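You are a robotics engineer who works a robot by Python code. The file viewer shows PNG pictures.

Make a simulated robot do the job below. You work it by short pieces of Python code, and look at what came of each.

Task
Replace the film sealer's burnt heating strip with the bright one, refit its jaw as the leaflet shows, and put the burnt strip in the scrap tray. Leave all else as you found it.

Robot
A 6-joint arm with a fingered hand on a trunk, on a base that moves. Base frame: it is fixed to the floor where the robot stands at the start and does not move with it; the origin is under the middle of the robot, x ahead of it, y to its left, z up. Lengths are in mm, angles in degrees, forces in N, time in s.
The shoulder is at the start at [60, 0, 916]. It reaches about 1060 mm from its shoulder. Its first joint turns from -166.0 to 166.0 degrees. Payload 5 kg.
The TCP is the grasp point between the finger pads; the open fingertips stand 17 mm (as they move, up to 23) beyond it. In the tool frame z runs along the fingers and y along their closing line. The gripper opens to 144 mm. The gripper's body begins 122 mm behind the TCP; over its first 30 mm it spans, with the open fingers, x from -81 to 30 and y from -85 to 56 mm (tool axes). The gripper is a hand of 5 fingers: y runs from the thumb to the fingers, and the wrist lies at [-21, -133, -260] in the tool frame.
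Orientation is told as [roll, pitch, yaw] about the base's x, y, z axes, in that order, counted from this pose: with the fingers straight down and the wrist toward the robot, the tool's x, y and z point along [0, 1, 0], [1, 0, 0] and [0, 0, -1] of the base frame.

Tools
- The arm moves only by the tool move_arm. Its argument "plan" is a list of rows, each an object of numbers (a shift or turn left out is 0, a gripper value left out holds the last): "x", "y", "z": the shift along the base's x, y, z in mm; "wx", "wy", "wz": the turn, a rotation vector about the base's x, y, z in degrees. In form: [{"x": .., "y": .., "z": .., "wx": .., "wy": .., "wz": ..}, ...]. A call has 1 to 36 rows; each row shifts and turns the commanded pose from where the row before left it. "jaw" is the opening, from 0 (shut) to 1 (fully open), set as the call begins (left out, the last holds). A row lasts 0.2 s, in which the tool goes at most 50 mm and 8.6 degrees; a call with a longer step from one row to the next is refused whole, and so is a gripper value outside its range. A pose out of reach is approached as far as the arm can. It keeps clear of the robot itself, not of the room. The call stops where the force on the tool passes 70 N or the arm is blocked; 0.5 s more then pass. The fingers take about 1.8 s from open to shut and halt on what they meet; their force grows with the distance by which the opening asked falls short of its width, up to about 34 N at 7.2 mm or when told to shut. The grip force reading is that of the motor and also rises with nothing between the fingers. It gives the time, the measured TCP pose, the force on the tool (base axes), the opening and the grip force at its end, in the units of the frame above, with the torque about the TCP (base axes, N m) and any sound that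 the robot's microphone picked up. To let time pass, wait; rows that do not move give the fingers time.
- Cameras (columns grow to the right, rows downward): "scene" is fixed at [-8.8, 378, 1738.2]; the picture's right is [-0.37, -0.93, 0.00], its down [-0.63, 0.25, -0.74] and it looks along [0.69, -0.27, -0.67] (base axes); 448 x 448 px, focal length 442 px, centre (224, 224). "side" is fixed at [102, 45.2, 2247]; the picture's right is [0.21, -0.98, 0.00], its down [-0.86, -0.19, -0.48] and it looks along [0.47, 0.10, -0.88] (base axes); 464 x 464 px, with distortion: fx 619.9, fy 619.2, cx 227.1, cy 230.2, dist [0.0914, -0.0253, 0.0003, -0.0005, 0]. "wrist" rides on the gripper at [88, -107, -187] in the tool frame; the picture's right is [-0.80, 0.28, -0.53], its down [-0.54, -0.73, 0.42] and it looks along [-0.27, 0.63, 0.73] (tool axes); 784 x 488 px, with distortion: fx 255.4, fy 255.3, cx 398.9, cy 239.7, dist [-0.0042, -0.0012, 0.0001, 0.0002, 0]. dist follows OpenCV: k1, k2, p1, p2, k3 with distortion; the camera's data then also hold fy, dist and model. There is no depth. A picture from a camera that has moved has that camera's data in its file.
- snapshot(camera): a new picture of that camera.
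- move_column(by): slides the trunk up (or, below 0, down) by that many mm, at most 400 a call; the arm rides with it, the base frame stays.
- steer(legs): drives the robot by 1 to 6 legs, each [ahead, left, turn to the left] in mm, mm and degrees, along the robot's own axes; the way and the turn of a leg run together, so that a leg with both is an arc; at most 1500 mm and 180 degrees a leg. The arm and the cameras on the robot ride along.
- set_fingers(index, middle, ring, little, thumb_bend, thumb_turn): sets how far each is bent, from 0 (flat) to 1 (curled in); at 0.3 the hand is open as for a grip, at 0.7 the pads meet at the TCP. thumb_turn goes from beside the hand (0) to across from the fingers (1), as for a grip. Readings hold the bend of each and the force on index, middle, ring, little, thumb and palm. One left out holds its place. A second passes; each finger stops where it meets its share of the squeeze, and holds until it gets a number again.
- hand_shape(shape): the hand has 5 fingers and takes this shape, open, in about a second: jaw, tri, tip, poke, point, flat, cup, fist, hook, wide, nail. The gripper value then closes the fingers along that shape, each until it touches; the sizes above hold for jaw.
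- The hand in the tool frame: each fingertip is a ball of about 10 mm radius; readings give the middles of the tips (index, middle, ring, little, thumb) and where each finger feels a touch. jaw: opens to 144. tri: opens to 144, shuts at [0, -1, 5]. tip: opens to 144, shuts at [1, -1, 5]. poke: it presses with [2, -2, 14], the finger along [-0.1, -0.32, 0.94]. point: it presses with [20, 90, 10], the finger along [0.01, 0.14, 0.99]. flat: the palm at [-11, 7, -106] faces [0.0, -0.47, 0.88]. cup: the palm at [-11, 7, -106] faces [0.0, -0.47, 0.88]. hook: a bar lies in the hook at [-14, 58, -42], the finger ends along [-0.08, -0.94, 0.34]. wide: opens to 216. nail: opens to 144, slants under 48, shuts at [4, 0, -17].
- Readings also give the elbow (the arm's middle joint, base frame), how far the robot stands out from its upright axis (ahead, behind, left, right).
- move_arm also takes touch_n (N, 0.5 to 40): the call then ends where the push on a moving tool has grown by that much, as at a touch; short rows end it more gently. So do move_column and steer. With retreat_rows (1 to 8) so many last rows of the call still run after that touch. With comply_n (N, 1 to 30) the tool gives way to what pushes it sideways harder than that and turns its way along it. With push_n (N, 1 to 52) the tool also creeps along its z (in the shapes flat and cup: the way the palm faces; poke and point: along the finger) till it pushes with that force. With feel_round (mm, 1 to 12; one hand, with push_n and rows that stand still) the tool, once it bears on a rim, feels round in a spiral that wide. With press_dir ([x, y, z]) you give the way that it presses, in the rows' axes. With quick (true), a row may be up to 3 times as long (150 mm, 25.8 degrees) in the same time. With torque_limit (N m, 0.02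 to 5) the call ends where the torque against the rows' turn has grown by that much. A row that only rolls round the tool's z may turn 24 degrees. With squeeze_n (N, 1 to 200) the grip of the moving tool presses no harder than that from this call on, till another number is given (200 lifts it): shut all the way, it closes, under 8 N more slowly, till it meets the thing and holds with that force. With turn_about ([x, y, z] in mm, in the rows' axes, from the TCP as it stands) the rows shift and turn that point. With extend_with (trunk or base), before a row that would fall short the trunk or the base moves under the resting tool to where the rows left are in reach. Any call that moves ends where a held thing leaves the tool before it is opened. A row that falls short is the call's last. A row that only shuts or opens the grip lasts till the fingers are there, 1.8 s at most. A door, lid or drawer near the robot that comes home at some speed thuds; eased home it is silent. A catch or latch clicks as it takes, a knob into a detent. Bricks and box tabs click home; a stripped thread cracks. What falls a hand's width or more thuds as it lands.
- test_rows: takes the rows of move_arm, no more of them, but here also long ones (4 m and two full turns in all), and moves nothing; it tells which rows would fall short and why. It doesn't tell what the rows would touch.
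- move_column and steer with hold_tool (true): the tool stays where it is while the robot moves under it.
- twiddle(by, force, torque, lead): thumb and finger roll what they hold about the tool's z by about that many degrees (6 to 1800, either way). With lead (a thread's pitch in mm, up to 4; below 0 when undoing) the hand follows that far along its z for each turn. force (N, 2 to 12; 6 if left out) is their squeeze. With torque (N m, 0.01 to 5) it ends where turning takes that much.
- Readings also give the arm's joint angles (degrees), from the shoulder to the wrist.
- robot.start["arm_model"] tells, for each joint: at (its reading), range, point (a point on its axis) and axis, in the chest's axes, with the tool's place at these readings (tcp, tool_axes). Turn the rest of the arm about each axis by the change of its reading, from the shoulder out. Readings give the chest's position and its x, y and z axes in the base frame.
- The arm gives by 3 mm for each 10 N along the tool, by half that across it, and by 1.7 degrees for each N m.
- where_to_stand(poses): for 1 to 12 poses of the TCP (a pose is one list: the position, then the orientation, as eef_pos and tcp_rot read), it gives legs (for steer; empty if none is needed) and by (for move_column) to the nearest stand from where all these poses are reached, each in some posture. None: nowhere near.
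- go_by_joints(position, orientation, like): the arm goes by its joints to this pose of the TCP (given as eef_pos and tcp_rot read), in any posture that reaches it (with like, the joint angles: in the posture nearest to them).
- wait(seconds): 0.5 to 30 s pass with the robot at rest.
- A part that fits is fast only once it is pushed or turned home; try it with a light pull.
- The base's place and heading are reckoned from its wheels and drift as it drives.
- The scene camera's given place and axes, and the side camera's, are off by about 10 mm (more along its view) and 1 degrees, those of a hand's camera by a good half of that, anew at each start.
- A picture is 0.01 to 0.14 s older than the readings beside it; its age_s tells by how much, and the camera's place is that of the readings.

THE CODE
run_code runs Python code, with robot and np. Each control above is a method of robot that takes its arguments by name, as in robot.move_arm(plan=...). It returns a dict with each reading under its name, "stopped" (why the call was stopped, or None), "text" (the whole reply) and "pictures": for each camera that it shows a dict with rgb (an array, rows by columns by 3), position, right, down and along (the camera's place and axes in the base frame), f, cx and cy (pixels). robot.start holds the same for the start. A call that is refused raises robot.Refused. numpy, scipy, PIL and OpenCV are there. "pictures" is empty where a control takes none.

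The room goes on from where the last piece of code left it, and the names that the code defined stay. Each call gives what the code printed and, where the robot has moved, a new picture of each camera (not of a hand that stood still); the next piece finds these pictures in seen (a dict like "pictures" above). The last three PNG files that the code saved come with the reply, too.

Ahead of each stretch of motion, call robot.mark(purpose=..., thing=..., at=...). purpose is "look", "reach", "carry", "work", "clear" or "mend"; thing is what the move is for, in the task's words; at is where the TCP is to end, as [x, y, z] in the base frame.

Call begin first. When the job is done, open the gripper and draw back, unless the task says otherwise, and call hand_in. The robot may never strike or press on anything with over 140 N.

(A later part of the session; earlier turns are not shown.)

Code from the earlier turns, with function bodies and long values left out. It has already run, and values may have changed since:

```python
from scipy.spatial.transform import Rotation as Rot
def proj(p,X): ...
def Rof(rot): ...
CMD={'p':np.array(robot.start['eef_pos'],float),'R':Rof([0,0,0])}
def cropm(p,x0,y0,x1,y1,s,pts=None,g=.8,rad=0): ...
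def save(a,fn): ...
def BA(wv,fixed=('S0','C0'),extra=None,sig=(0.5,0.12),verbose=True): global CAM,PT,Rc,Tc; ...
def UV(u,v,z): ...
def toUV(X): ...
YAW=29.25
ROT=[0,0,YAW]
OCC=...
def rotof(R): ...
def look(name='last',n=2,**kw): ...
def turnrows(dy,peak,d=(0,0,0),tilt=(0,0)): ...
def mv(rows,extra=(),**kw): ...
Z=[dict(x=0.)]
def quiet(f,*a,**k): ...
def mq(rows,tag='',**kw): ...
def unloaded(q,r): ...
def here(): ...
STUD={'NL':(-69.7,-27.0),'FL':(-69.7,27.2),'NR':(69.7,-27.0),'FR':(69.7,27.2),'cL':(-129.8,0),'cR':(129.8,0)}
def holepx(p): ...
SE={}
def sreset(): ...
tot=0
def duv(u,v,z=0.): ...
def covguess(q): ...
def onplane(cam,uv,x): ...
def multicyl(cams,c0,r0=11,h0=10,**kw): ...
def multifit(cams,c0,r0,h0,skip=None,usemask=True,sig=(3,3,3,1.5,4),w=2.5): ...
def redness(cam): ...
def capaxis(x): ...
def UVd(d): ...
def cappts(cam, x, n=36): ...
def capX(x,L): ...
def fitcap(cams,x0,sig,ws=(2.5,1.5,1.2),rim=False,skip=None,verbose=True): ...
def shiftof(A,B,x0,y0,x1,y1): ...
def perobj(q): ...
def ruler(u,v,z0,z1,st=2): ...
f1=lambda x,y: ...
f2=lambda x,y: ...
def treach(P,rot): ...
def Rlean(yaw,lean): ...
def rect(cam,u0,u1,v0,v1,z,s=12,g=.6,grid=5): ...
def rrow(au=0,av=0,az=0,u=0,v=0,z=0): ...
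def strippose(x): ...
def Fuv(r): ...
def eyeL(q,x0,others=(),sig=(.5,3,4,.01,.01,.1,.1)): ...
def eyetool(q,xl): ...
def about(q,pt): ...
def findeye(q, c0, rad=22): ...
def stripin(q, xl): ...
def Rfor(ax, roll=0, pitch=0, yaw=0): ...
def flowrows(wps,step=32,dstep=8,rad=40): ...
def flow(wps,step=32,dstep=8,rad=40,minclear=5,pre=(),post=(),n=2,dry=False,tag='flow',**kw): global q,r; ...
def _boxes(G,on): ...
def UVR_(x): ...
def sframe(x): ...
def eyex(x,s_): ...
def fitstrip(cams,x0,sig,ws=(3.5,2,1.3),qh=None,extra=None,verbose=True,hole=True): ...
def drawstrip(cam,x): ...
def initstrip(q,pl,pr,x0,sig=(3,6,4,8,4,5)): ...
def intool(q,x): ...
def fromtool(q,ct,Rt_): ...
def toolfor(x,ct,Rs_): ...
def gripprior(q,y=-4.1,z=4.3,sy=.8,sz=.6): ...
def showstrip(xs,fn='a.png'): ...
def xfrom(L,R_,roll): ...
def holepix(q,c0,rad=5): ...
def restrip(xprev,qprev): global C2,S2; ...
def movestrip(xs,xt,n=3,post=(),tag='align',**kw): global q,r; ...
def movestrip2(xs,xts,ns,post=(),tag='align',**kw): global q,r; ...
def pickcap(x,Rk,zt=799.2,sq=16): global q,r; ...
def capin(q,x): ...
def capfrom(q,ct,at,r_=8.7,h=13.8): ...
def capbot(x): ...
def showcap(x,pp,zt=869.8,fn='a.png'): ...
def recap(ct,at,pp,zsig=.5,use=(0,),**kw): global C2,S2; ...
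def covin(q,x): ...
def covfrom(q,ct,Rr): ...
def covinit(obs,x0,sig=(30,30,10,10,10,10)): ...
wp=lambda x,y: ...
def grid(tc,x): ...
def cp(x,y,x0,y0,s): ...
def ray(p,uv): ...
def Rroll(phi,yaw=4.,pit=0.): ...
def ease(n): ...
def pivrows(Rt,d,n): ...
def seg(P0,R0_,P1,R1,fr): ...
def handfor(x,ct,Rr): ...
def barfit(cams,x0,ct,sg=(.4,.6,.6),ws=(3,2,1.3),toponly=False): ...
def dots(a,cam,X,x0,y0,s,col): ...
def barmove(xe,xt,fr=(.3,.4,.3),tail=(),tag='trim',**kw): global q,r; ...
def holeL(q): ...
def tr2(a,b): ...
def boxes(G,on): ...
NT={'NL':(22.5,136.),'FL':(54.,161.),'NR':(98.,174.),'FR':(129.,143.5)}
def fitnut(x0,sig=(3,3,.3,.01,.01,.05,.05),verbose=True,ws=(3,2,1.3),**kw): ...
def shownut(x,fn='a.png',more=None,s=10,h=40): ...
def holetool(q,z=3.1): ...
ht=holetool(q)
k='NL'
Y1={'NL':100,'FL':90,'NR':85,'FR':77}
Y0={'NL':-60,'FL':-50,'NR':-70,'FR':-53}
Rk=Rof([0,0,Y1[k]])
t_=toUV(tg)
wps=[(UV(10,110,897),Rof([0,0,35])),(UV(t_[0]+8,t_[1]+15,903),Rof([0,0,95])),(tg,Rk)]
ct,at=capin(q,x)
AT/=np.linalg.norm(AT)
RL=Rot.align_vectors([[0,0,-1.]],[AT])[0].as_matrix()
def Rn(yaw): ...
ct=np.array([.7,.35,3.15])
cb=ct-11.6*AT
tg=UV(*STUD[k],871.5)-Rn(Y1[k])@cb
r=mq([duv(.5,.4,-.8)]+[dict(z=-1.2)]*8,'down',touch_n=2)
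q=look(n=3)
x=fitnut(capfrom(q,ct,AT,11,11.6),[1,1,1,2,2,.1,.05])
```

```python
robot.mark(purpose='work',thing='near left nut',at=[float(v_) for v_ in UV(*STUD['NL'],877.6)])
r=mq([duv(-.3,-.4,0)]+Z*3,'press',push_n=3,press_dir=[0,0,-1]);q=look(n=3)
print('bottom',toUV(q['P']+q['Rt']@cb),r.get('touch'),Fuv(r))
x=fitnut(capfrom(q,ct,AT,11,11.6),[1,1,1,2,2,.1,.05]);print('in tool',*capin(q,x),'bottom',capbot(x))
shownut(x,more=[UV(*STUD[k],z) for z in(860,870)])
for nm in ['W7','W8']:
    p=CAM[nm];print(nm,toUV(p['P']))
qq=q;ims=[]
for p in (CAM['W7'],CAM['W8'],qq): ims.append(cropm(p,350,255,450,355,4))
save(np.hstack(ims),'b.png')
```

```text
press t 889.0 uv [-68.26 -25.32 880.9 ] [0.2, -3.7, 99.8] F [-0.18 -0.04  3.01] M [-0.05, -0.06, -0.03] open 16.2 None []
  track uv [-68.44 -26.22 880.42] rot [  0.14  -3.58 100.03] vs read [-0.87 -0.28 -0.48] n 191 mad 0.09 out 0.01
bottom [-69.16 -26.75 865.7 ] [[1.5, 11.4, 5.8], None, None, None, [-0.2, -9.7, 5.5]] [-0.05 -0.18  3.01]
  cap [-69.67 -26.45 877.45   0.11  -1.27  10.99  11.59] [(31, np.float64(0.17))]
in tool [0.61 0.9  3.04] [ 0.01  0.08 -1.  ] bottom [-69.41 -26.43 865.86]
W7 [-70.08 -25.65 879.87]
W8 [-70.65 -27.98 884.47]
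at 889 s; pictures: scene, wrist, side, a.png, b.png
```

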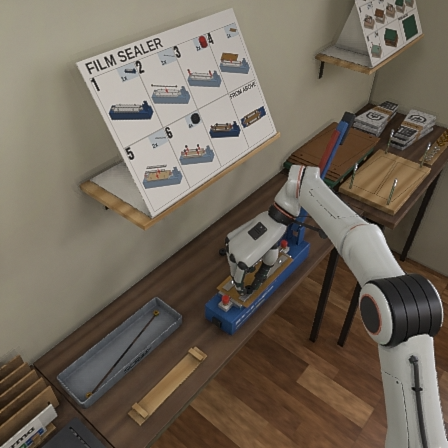

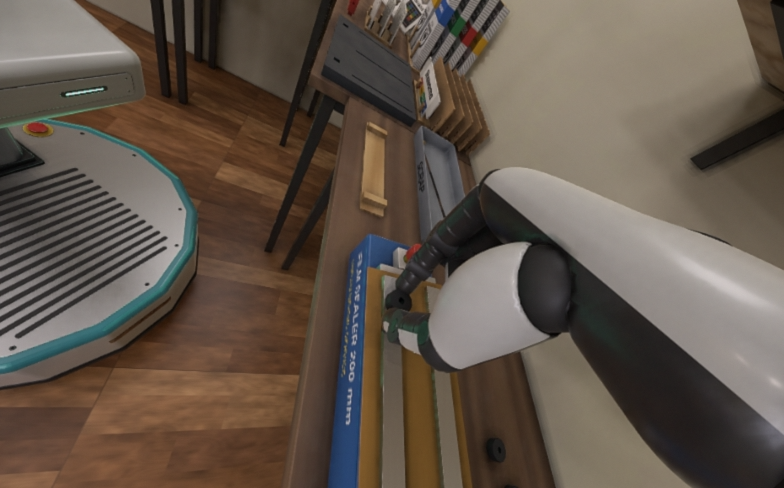

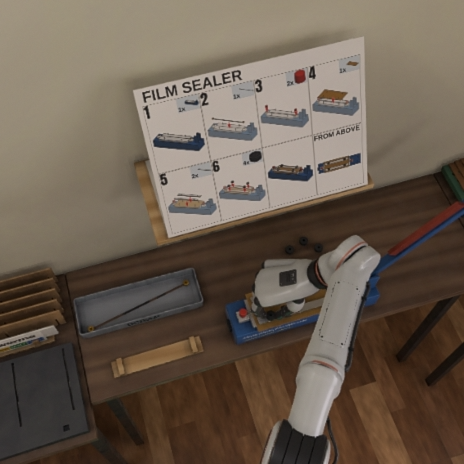

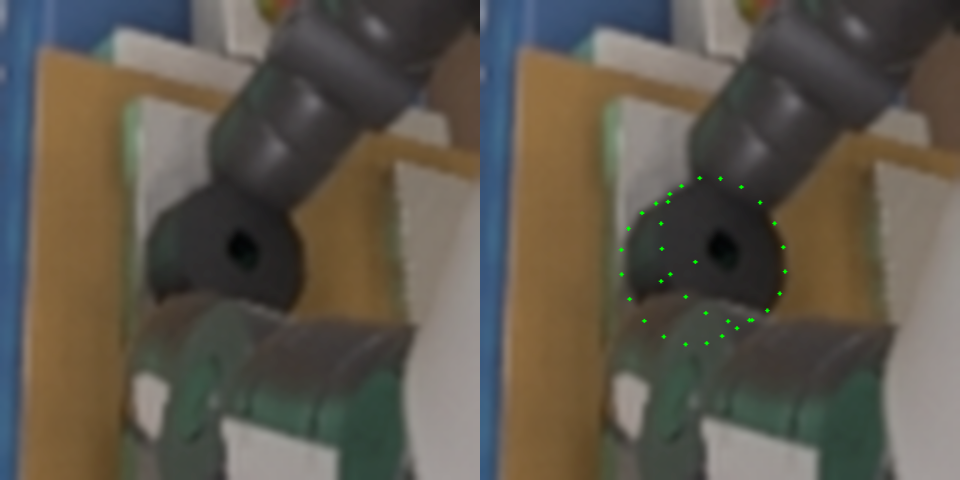

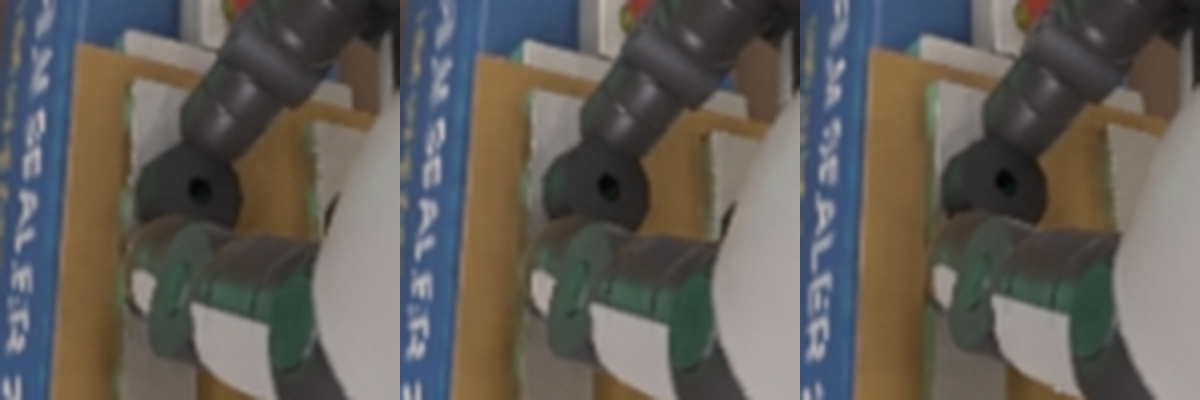

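```python
pv=(UV(-69.6,-26.5,872)-q['P'])
def firstturn(pv,dy,push=2.):
    global r,q
    for pk in (12,8.3):
        try:
            r=mq(turnrows(dy,pk),'screw',turn_about=[float(v_) for v_ in pv],push_n=push,press_dir=[0,0,-1],torque_limit=.25);print('peak',pk);break
        except robot.Refused as e_: print(e_)
    q=look(n=3);print(r['finger forces'][::4],r.get('touch'),Fuv(r))
firstturn(pv,-160)
x=fitnut([-69.6,-26.5,877.2,0,0,11,11.6],[.3,.3,2,2,2,.1,.05]);print('in tool',*capin(q,x))
shownut(x)
```

```text
screw t 893.4 uv [-70.61 -26.86 879.1 ] [0.1, -4.0, -60.2] F [ 0.  -3.5  1.1] M [-0.02, 0.0, -0.02] open 17.2 None []
peak 12
  track uv [-70.75 -26.56 878.77] rot [ -0.02  -3.86 -59.96] vs read [ 0.2   0.27 -0.33] n 169 mad 0.1 out 0.09
[9.7, 7.3] [[-0.4, 12.1, 4.6], None, None, None, [0.4, -9.2, 4.1]] [ 3.05 -1.71  1.1 ]
  cap [-69.47 -26.42 877.28  -0.35   0.35  10.95  11.59] [(26, np.float64(0.19))]
in tool [0.12 1.18 1.57] [ 0.01  0.07 -1.  ]
at 893 s; pictures: scene, wrist, side, a.png
```

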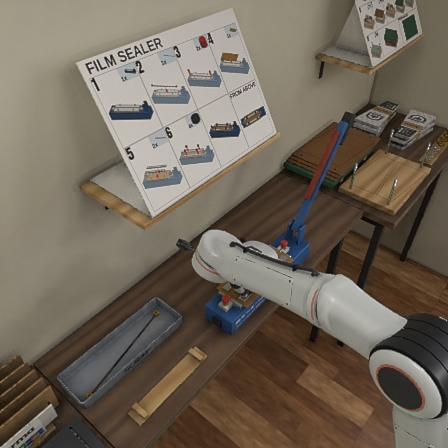

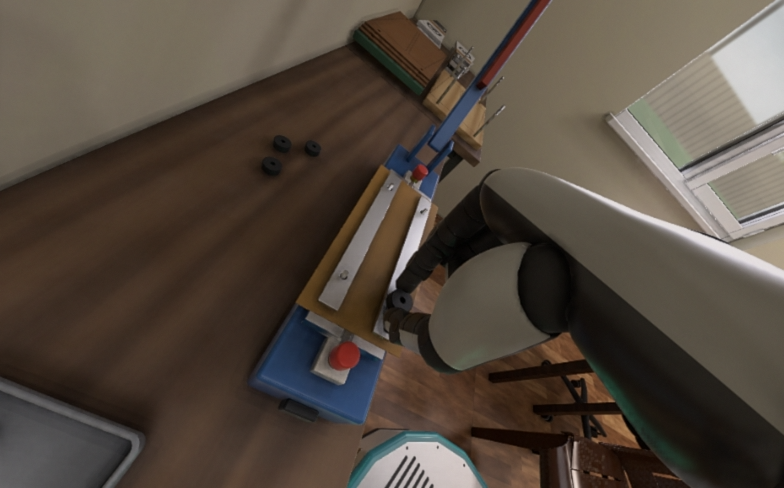

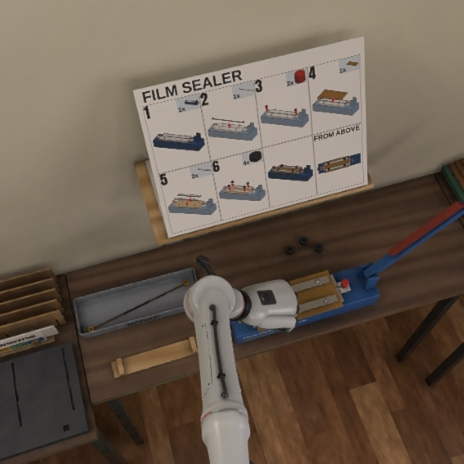

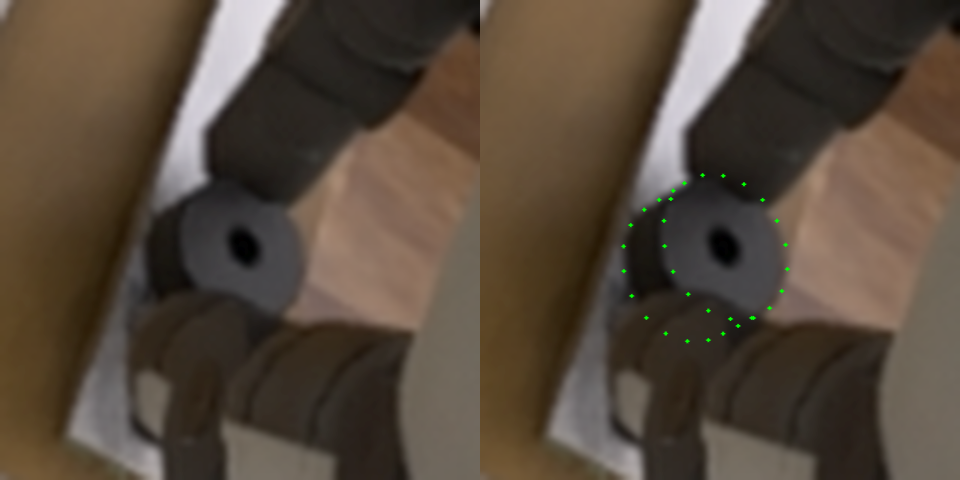

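```python
LEAN=2.
def Rw(yaw): return Rof([0,-LEAN,yaw])
PINW=np.array([.4,-.3,3.])
def stroke2(c,z,y1,kind,pre=(),post=(),peak=12,**kw):
    global q,r
    y0=rotof(q['Rt'])[2];tg=np.r_[c[:2],0]-Rw(y1)@PINW;tg[2]=z;k0,k1=round(y0/20),round(y1/20)
    E=SE['E'].get(k1,SE['E'].get(k0,np.zeros(3)))
    sm=lambda rows:np.sum([[x_.get(k,0) for k in 'xyz'] for x_ in rows],0) if len(rows) else np.zeros(3)
    tl=Rot.from_matrix(Rw(y0)@q['Rt'].T).as_rotvec(degrees=True);pre=[dict(x_) for x_ in pre]
    rows=turnrows(y1-y0,peak,d=tg-E-SE['C']-sm(pre))
    if np.linalg.norm(tl[:2])>.7 and kind=='back': rows[0]['wx']+=float(tl[0]);rows[0]['wy']+=float(tl[1])
    rows=pre+rows+list(post)
    r=quiet(mv,rows,**kw);q=look(verbose=False)
    msg=[l for l in r['text'].split('\n') if any(w_ in l.lower() for w_ in('sound','heard','click','thud','crack','stop','short','left the'))]
    if r['stopped']:
        print(kind,'t',r['t'],toUV(q['P']),rotof(q['Rt']),'F',Fuv(r),'M',r['moment'],msg);E_=SE['E'];SE['C']=unloaded(q,r)-E_.get(round(rotof(q['Rt'])[2]/20),E);return r
    SE['C']=SE['C']+sm(rows);e=unloaded(q,r)-SE['C']
    n=SE['n'][k1]=SE['n'].get(k1,0)+1;SE['E'][k1]=E+max(.3,1/(n+.3))*(e-E)
    print(kind,'t',r['t'],'z',q['P'][2].round(1),'err',(e-E).round(1),'F',Fuv(r).round(1),'Mz',r['moment'][2],'f',r['finger forces'][::4],msg or '')
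    return r
def nuttop(c,z0):
    x=fitnut([*c,z0,0,0,10.9,11.6],[.02,.02,2,.02,.02,.1,.05],verbose=False,ws=(2.5,1.5,1.2));return x[2]
def screw(k,n,sq=12,tl=.2,peak=13,y1=None):
    global tot
    c=UV(*STUD[k],0)
    for i in range(n):
        top=lambda t:max(874.5,877.4-.7*t/360)
        zz=lambda t:max(877.4,top(t)+2.)
        stroke2(c,zz(tot),Y1[k],'back',pre=Z,peak=18,jaw=.215)
        if r['stopped']: return 'stopped'
        zo=nuttop(STUD[k],top(tot));y0=rotof(q['Rt'])[2];ye=Y0[k] if y1 is None else y1
        stroke2(c,zz(tot+y0-ye),ye,'screw',pre=Z,peak=peak,jaw=0,squeeze_n=sq,torque_limit=tl)
        t0=tot;tot+=y0-rotof(q['Rt'])[2]
        print('   top open %.2f at %d, shut %.2f at %d'%(zo,t0,nuttop(STUD[k],top(tot)),tot),r.get('touch') and r['touch'][::4])
        if r['stopped']: return 'stopped'
STUD['NL']=(-69.6,-26.5)
tot=160;sreset()
print(screw('NL',3))
```

```text
back t 898.4 z 878.2 err [-0.4  0.  -0.9] F [ 0.7 -1.1 -1. ] Mz -0.01 f [0.0, 0.1] 
screw t 906.6 z 877.1 err [ 0.4  0.6 -1.7] F [ 2.7 -2.8  0.6] Mz 0.0 f [11.7, 9.6] 
   top open 877.49 at 160, shut 876.53 at 319 [[1.7, 11.1, 6.2], [-0.3, -11.8, 5.1]]
back t 911.7 z 879.9 err [0.6 0.8 1.1] F [ 0.4 -0.8  0.7] Mz 0.02 f [0.0, 0.0] 
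screw t 917.2 z 878.0 err [ 0.   0.  -0.4] F [ 2.7 -0.7 -0.4] Mz 0.02 f [11.8, 9.2] 
   top open 877.46 at 319, shut 876.48 at 480 [[0.3, 11.2, 6.0], [0.9, -10.9, 4.2]]
back t 922.1 z 878.3 err [ 0.4  0.5 -0.2] F [ 0.2 -0.5 -0.1] Mz -0.01 f [0.0, 0.1] 
screw t 927.9 z 877.6 err [-0.1 -0.  -0.5] F [ 1.  -2.1 -0.1] Mz 0.0 f [11.4, 11.1] 
   top open 876.99 at 480, shut 876.10 at 639 [[2.3, 10.4, 5.6], [0.0, -11.6, 4.1]]
None
at 929 s; pictures: scene, wrist, side
```

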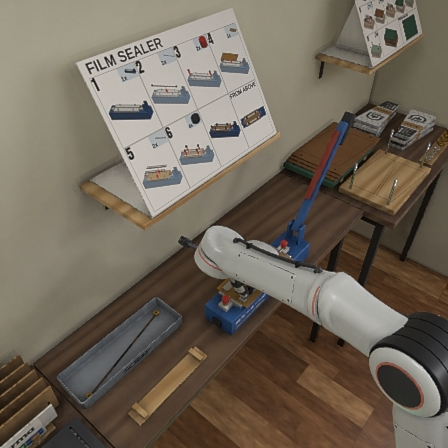

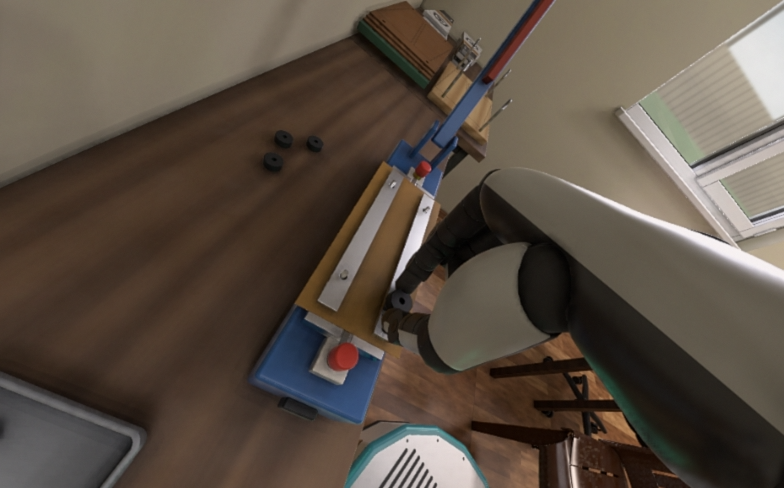

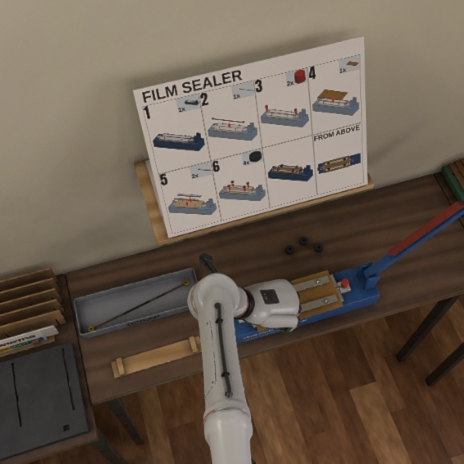

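```python
print(screw('NL',4))
```

```text
back t 934.0 z 878.2 err [ 0.3 -0.   0. ] F [ 0.2  0.3 -0.7] Mz 0.02 f [0.1, 0.0] 
screw t 939.7 z 877.8 err [-0.2  0.7 -0.1] F [ 2.8 -0.9 -1. ] Mz 0.0 f [10.5, 8.2] 
   top open 876.51 at 639, shut 875.88 at 799 [[-0.2, 11.4, 5.0], [2.1, -10.3, 4.0]]
back t 944.6 z 878.6 err [-0.   0.5  0.8] F [-0.4  0.7  0.2] Mz -0.01 f [0.0, 0.0] 
screw t 950.0 z 877.9 err [ 0.2 -0.5  0.4] F [ 3.   0.6 -1.5] Mz -0.01 f [11.4, 8.5] 
   top open 876.18 at 799, shut 875.49 at 959 [[2.1, 9.6, 5.7], [-0.2, -11.2, 3.9]]
back t 954.8 z 877.6 err [0.4 0.6 0.1] F [-0.3  0.1  2.8] Mz 0.01 f [0.0, 3.0] 
screw t 960.1 z 877.2 err [-0.6  0.4 -0.2] F [ 0.5 -0.6 -1.8] Mz 0.03 f [11.2, 11.2] 
   top open 875.45 at 959, shut 875.26 at 1119 [[1.0, 11.7, 4.8], [2.2, -11.5, 4.1]]
back t 965.0 z 877.6 err [0.2 0.3 0.2] F [-1.1 -1.2  2.6] Mz 0.0 f [0.1, 2.4] 
screw t 970.4 z 876.6 err [ 0.6 -1.1 -0.8] F [ 2.8 -3.  -1.3] Mz 0.02 f [12.9, 10.8] 
   top open 875.08 at 1119, shut 874.61 at 1279 [[1.2, 10.0, 5.2], [-0.3, -13.4, 5.9]]
None
at 970 s; pictures: scene, wrist, side
```

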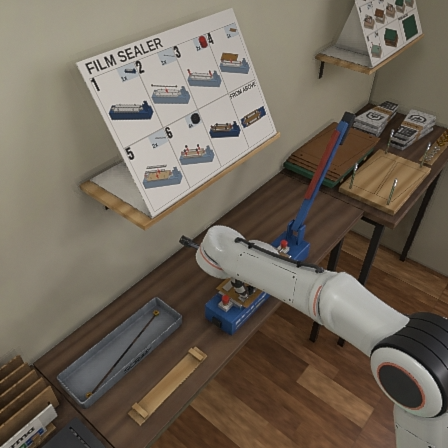

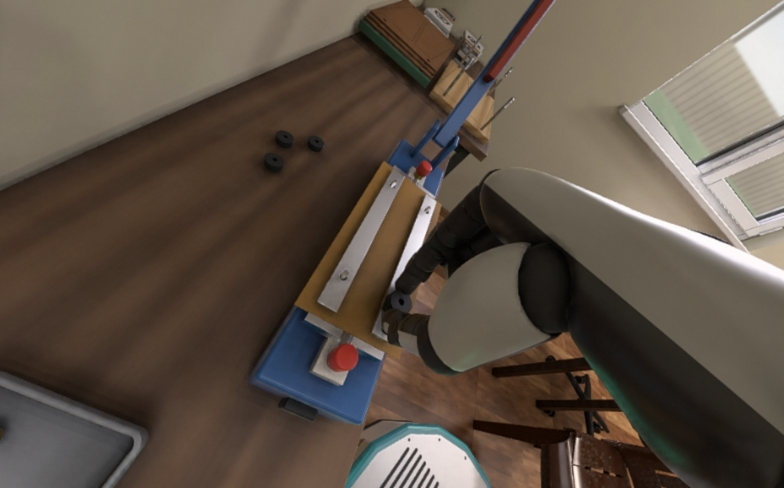

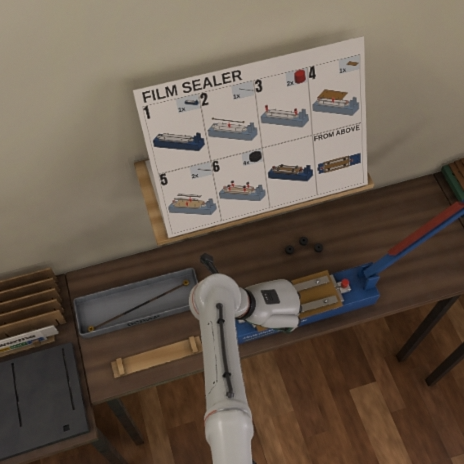

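```python
LEAN=1.;ZMIN=878.
def screw(k,n,sq=12,tl=.2,peak=13,y1=None,bpeak=20):
    global tot
    c=UV(*STUD[k],0)
    for i in range(n):
        top=lambda t:max(874.5,877.4-.7*t/360)
        zz=lambda t:max(ZMIN,top(t)+2.)
        stroke2(c,zz(tot),Y1[k],'back',pre=Z,peak=bpeak,jaw=.215)
        if r.get('touch'): print('   TOUCH',[(t_,toUV(q['P']+q['Rt']@np.array(t_))) for t_ in r['touch'] if t_])
        if r['stopped']: return 'stopped'
        zo=nuttop(STUD[k],top(tot));y0=rotof(q['Rt'])[2];ye=Y0[k] if y1 is None else y1
        stroke2(c,zz(tot+y0-ye),ye,'screw',pre=Z,peak=peak,jaw=0,squeeze_n=sq,torque_limit=tl)
        t0=tot;tot+=y0-rotof(q['Rt'])[2]
        print('   top open %.2f at %d, shut %.2f at %d'%(zo,t0,nuttop(STUD[k],top(tot)),tot),r.get('touch') and r['touch'][::4])
        if r['stopped']: return 'stopped'
print(screw('NL',1,sq=14,tl=.15,peak=12))
x=fitnut([*STUD['NL'],874.5,0,0,10.9,11.6],[.02,.02,2,.02,.02,.1,.05]);shownut(x)
```

```text
back t 975.7 z 878.4 err [ 0.4 -0.1  0.4] F [-0.2 -0.7  0. ] Mz 0.0 f [0.0, 0.1] 
screw t 981.4 z 877.1 err [ 0.4  0.8 -0.9] F [-0.5 -2.7 -0.6] Mz 0.05 f [12.1, 12.7] 
   top open 874.94 at 1279, shut 874.45 at 1439 [[-0.8, 12.6, 5.1], [1.4, -10.1, 4.8]]
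None
  cap [-69.6  -26.5  874.39   0.    -0.    10.9   11.6 ] [(21, np.float64(0.32))]
at 981 s; pictures: scene, wrist, side, a.png
```

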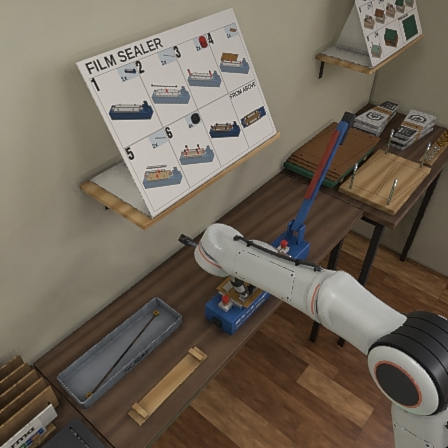

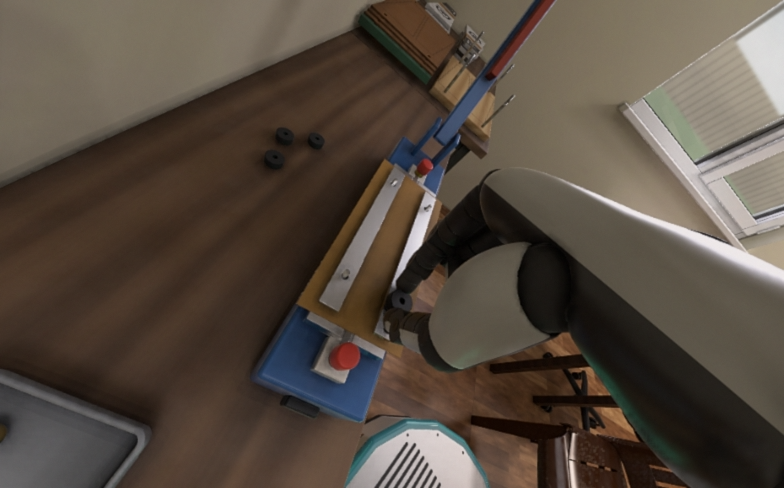

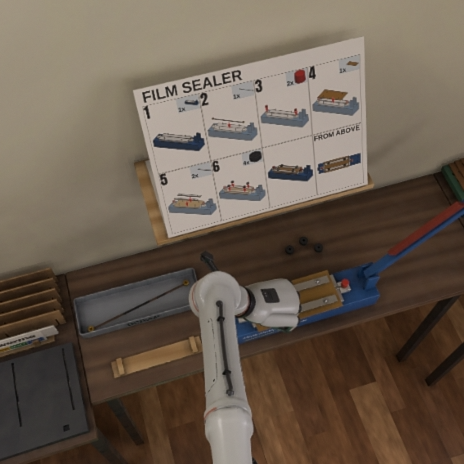

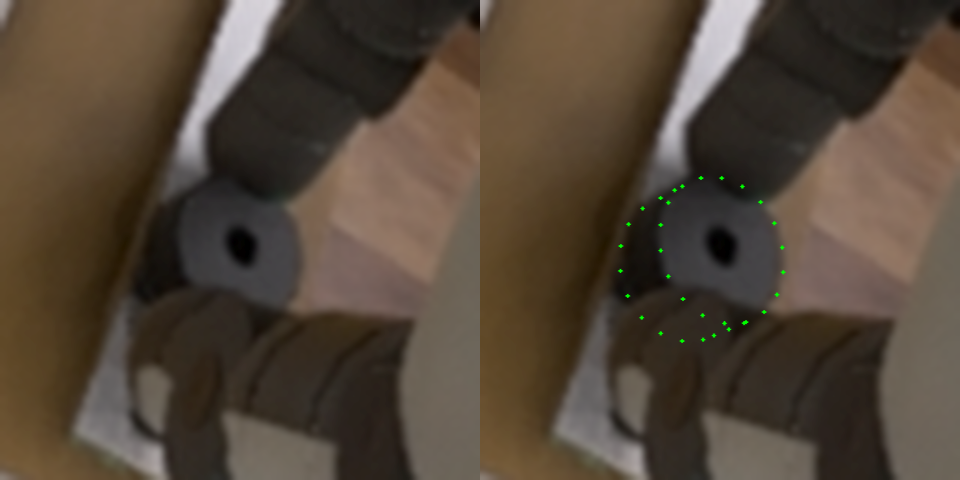

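```python
print(screw('NL',1,sq=20,tl=.2,peak=9))
print(r['text'])
```

```text
back t 986.0 z 877.8 err [ 1.   0.6 -0.2] F [-0.  -0.2 -0.3] Mz -0.01 f [0.0, 0.7] 
   TOUCH [([0.8, -30.5, 17.2], array([-41.56, -35.61, 859.99]))]
screw t 992.3 [-68.4  -26.12 876.95] [  0.13  -1.09 -41.82] F [ 2.62 -2.27  0.  ] M [-0.05, 0.0, 0.23] ['stopped in row 23: the torque grew by the amount asked; the commanded pose is now the measured one']
   top open 874.57 at 1439, shut 874.76 at 1581 [[1.0, 9.7, 5.1], [0.5, -10.5, 3.4]]
stopped
t: 992.3
eef_pos: [641.9, 47.5, 876.6]
tcp_rot: [0.2, -1.2, -41.9]
wrist_force: [-0.7, -3.4, 0.0]
moment: [-0.05, 0.0, 0.23]
opening: 16.6
finger_force: 19.5
shape: tip
bend: [0.66, 1.0, 1.0, 1.0, 0.65, 1.0]
finger forces: [20.7, 0.0, 0.0, 0.0, 20.5, 0.0]
fingertips: [[1.7, 17.1, 4.9], [-12.4, -3.3, -84.8], [-35.8, -6.4, -93.2], [-51.5, -8.0, -99.8], [-0.8, -19.6, 4.4]]
touch: [[1.0, 9.7, 5.1], -, -, -, [0.5, -10.5, 3.4]]
joint angles: [-15.0, 7.9, 0.0, 105.3, -57.5, 60.3, 62.9]
elbow: [143.0, 25.4, 1260.3]
joints allow a turn about the tool's z of: [100.0, -40.0]
trunk travel left (down, up): [-325.0, 265.0]
robot x, y, heading: [-1.0, 0.9, 0.3]
stands out: [701.0, 319.0, 319.0, 319.0]
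chest position: [0.9, 0.1, 916.0]
chest axes: [[1.0, 0.0, -0.0009], [0.0, 1.0, -0.0004], [0.0009, 0.0004, 1.0]]
stopped in row 23: the torque grew by the amount asked; the commanded pose is now the measured one
at 992 s; pictures: scene, wrist, side
```

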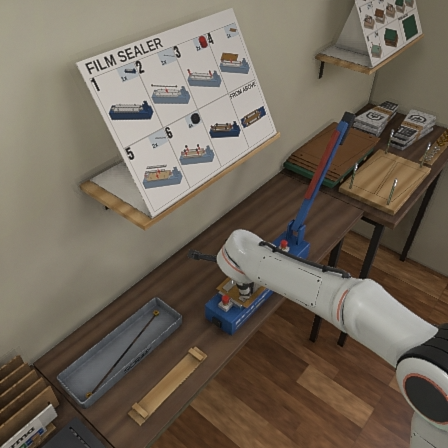

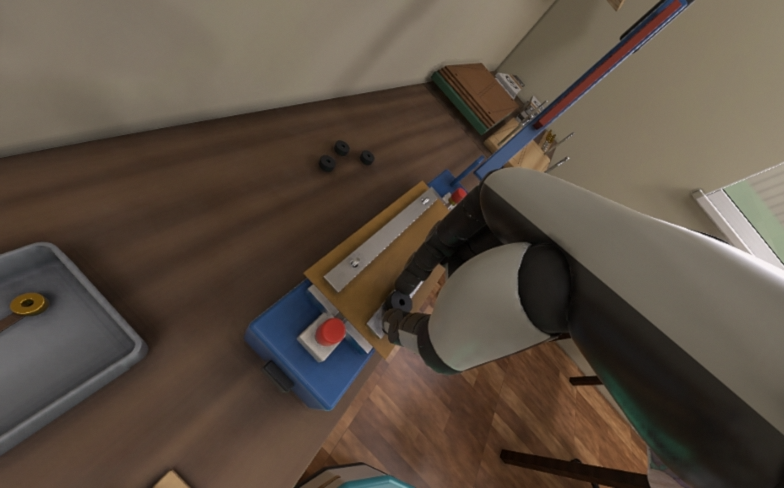

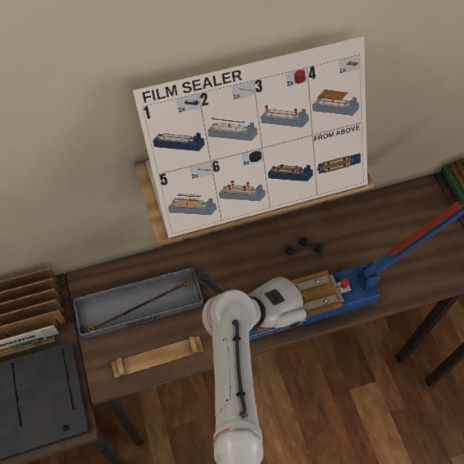

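```python
OCC['nutNL']=([-81,-38,860],[-58,-15,875])
def gotonut(k,kfrom,via=None):
    global r,q,x
    Rk=Rof(ROT);tg=UV(*NT[k],817)-Rk@PINP;t_=toUV(tg);p0=toUV(q['P']);y0=rotof(q['Rt'])[2]
    robot.mark(purpose='clear',thing=NAME[kfrom],at=[float(v_) for v_ in UV(p0[0],p0[1],902)])
    r=mq(Z*1+[dict(z=25*e_) for e_ in ease(3)],'off',jaw=.215);q=look(n=1,verbose=False)
    robot.mark(purpose='reach',thing=NAME[k],at=[float(tg[0]),float(tg[1]),797.5])
    vz=min(t_[1]-25,112)
    wps=[(UV(t_[0]-.25*(t_[0]-p0[0]),vz-20,899),Rof([0,0,YAW+.12*(y0-YAW)])),(UV(t_[0],t_[1],835 if t_[1]>150 else 850),Rk),(tg,Rk)]
    r=flow(wps,step=32,rad=30,minclear=3,squeeze_n=9,n=3)
    x=fitnut([*NT[k],794.6,0,0,10.95,11.6]);print((UV(*x[:3])-q['P'])@q['Rt']);shownut(x)
NAME={'NL':'near left nut','FL':'far left nut','NR':'near right nut','FR':'far right nut'}
PINP=np.array([.3,-.8,0])
gotonut('FR','NL')
```

```text
off t 994.4 uv [-69.46 -25.22 903.9 ] [0.0, -1.2, -42.3] F [-1.1 -1.3  0. ] M [0.0, 0.03, 0.02] open 31.9 None []
rows 17 clear {'shelf': 14, 'leaf': 36, 'sealer': 34, 'jaw': 27}
flow t 998.2 uv [129.04 142.59 815.5 ] [0.1, -0.2, 29.0] F [ 0.4  0.4 -0.6] M [-0.01, -0.01, 0.03] open 31.9 None []
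  track uv [130.12 144.06 815.08] rot [ 0.03 -0.31 28.79] vs read [ 1.82 -0.22 -0.42] n 59 mad 0.07 out 0.03
      err uv [ 0.82 -0.24 -1.92]
  cap [130.25 144.9  794.56  -0.    -0.    10.93  11.59] [(36, np.float64(0.22))]
[-0.14  0.73 20.52]
at 998 s; pictures: scene, wrist, side, a.png
```

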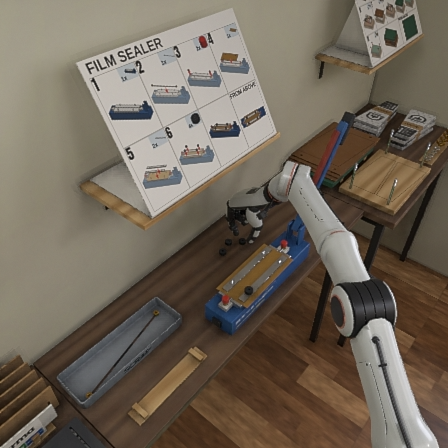

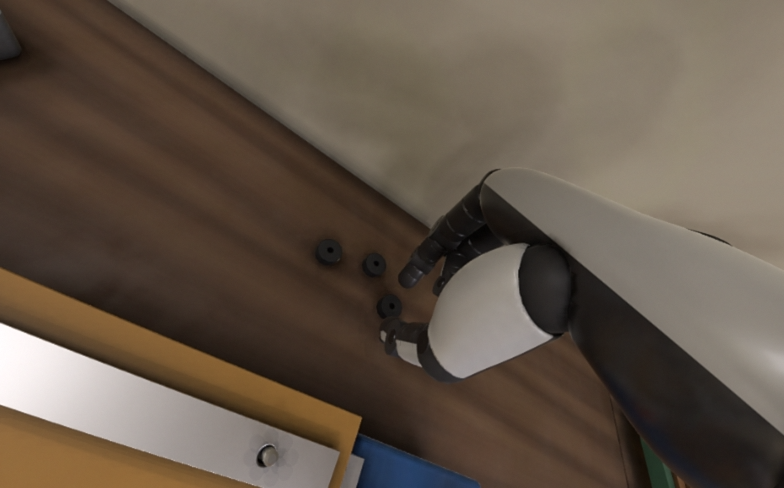

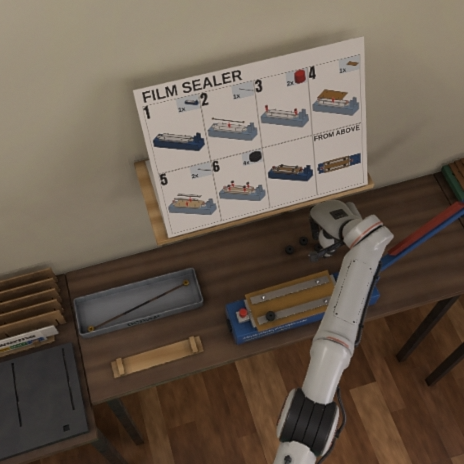

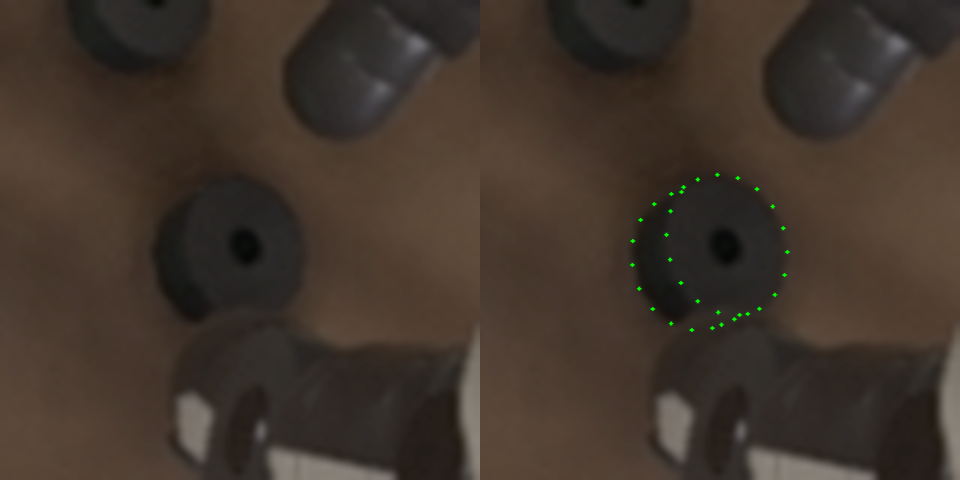

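```python
save(cropm(q,245,432,291,478,14,proj(q,[UV(*STUD['FR'],z) for z in(860,868)])),'b.png')
def picknut(k):
    global r,q,x,ct,at
    Rk=Rof(ROT);tg=UV(x[0],x[1],800.)-Rk@PINP
    here();rows=seg(CMD['p'],CMD['R'],tg,Rk,[.2,.3,.3,.2])+[dict(z=-1.)]*2
    r=mq(rows,'down',touch_n=2.5);q=look(n=2,verbose=False)
    x=fitnut(x);e=(UV(*x[:3])-q['P'])@q['Rt'];print('nut in tool',e,r.get('touch'))
    assert abs(e[0]-.3)<2.5 and abs(e[1])<4 and 1.5<e[2]<5.5
    d=q['Rt']@np.r_[(e-PINP)[:2],0];dz=float(np.clip(3.-e[2],-1.5,.5)) if not r['stopped'] else 0.
    r=mq([dict(x=float(d[0]),y=float(d[1]),z=dz)]+Z*4,'shut',jaw=0,squeeze_n=9);q=look(n=2,verbose=False);print(toUV(q['P']),r['finger forces'][::4],r.get('touch'))
    x=fitnut(x);ct=(UV(*x[:3])-q['P'])@q['Rt'];print('nut in tool',ct)
    assert min(r['finger forces'][::4])>3
def carrynut(k):
    global r,q,x,ct,at
    robot.mark(purpose='carry',thing=NAME[k],at=[float(v_) for v_ in UV(*STUD[k],880.5)])
    p0=toUV(q['P']);Rk=Rn(Y1[k]);tg=UV(*STUD[k],874.5)-Rk@(ct-11.6*AT);t_=toUV(tg)
    wps=[(UV(p0[0],p0[1],825),q['Rt']),(UV(p0[0]+.2*(t_[0]-p0[0]),105,899),Rof([0,0,YAW+.1*(Y1[k]-YAW)])),(UV(t_[0]+.06*(p0[0]-t_[0]),t_[1]+10,903),Rn(Y1[k]-4)),(tg,Rk)]
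    r=flow(wps,step=28,rad=25,minclear=3,n=3);print(r['finger forces'][::4],r.get('touch'))
    x=fitnut(capfrom(q,ct,AT,10.95,11.6),[2,2,.3,3,3,.1,.05]);ct,at=capin(q,x);print('in tool',ct,at,'bottom',capbot(x))
    shownut(x,more=[UV(*STUD[k],z) for z in(860,868)])
k='FR';picknut(k);carrynut(k)
```

```text
down t 999.7 uv [131.2  146.65 799.3 ] [0.3, -0.2, 29.4] F [-0.8  1.2 -0.1] M [0.03, 0.0, 0.03] open 31.9 None []
  cap [130.63 144.78 794.5   -0.     0.    10.91  11.59] [(38, np.float64(0.2))]
nut in tool [ 0.39 -1.95  3.87] None
shut t 1001.2 uv [129.78 144.92 797.3 ] [0.2, -0.2, 29.4] F [-0.07  0.09  0.67] M [0.01, -0.02, -0.02] open 17.5 None []
[130.8  145.56 797.22] [8.1, 7.9] [[1.0, 9.2, 5.8], None, None, None, [0.3, -12.1, 4.4]]
  cap [130.34 143.7  794.46   0.     0.    10.9   11.58] [(28, np.float64(0.23))]
nut in tool [ 0.45 -1.88  2.75]
rows 14 clear {'shelf': 20, 'leaf': 38, 'sealer': 34, 'jaw': 23, 'post': 40}
flow t 1004.9 uv [ 68.02  29.13 889.2 ] [0.3, -3.2, 77.3] F [ 0.8 -0.7 -0.1] M [-0.02, -0.03, 0.01] open 17.5 None []
  track uv [ 68.06  28.96 890.49] rot [ 0.23 -3.2  77.36] vs read [-0.13 -0.12  1.29] n 323 mad 0.18 out 0.03
      err uv [-1.09 -0.12  1.52]
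[8.3, 8.2] [[0.8, 8.7, 6.0], None, None, None, [1.0, -12.1, 3.3]]
  cap [ 67.92  27.77 887.6   -1.89  -2.18  10.89  11.59] [(30, np.float64(0.1))]
in tool [ 0.97 -0.85  2.85] [ 0.    0.11 -0.99] bottom [ 68.36  27.38 876.03]
at 1005 s; pictures: scene, wrist, side, b.png, a.png
```

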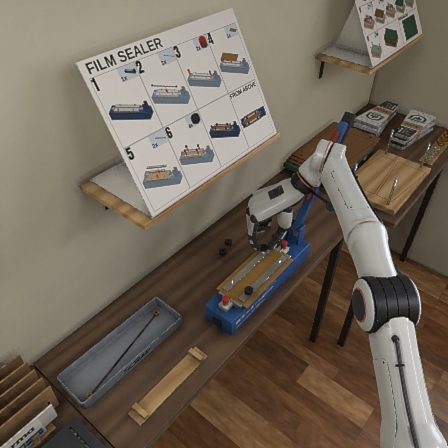

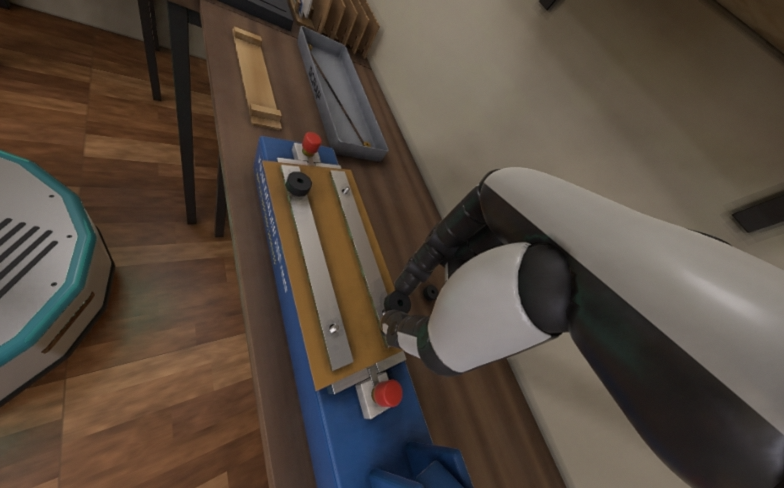

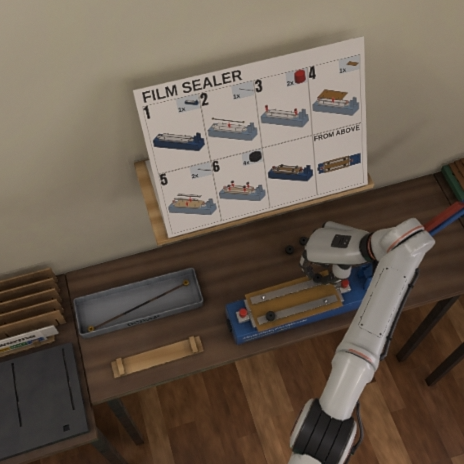

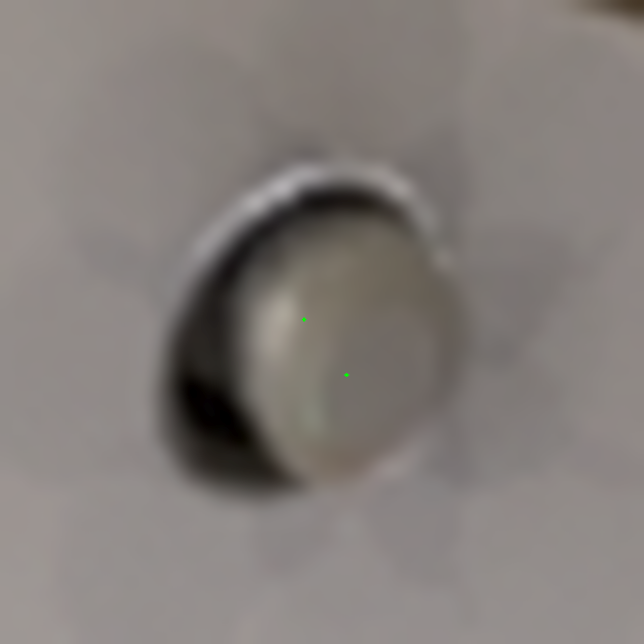

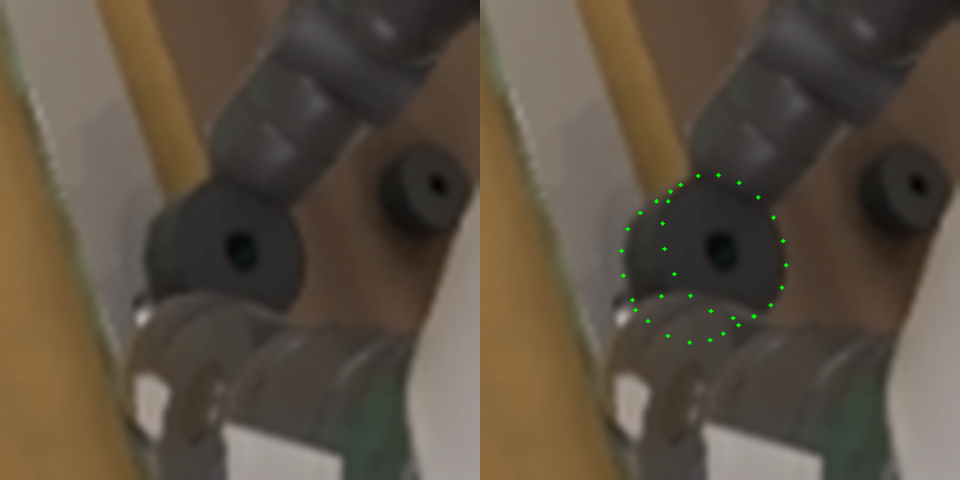

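```python
STUD['FR']=(70.4,27.5)
def centrenut(k,z=870.3,w=.75):
    global r,q,x,ct,at
    a=AT*(1-w)+at*w;a/=np.linalg.norm(a);aw=q['Rt']@a
    R1=Rot.align_vectors([[0,0,1.]],[aw])[0].as_matrix()@q['Rt'];tg=UV(*STUD[k],z)-R1@(ct-14.2*a)
    here();r=mq(seg(CMD['p'],CMD['R'],tg,R1,[.3,.4,.3]),'centre',touch_n=2.5);q=look(n=3,verbose=False)
    x=fitnut(capfrom(q,ct,a,10.95,11.6),[1,1,.3,1.5,1.5,.1,.05]);c2,a2=capin(q,x);ct=(ct+c2)/2;at=(a+a2)/2
    b=toUV(q['P']+q['Rt']@(ct-14.2*at));print('bottom',b);return b
def setnut(k,b):
    global r,q,x
    d=np.array(STUD[k])-b[:2];assert np.linalg.norm(d)<2.2
    r=mq([duv(*d,-.6)]+[dict(z=-1.3)]*7,'down',touch_n=2.2);q=look(n=3,verbose=False)
    x=fitnut(capfrom(q,ct,at,10.95,11.6),[1,1,1,2,2,.1,.05]);print('in tool',*capin(q,x),r.get('touch'));shownut(x)
b=centrenut(k);setnut(k,b)
```

```text
centre t 1005.9 uv [ 70.56  28.75 887.1 ] [0.0, -5.5, 77.3] F [ 0.5 -0.1 -0.1] M [0.01, -0.01, 0.01] open 17.5 None []
  cap [ 69.68  27.1  884.7   -0.07  -0.51  10.9   11.59] [(29, np.float64(0.1))]
bottom [ 69.78  27.09 870.51]
down t 1008.2 uv [ 71.79  29.31 880.1 ] [0.0, -5.4, 77.3] F [-1.  -1.3  1.8] M [-0.06, 0.0, 0.0] open 17.7 stopped in row 8: the force on the tool changed by as much as was asked; the commanded pose now lies on the row's line, as far along as the tool got ["stopped in row 8: the force on the tool changed by as much as was asked; the commanded pose now lies on the row's line, as far along as the tool got"]
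  cap [ 70.06  28.09 877.16  -0.29  -1.64  10.92  11.59] [(29, np.float64(0.17))]
in tool [ 1.26 -0.12  2.93] [ 0.02  0.12 -0.99] [[0.4, 9.0, 5.1], None, None, None, [1.4, -11.5, 4.6]]
at 1008 s; pictures: scene, wrist, side, a.png
```

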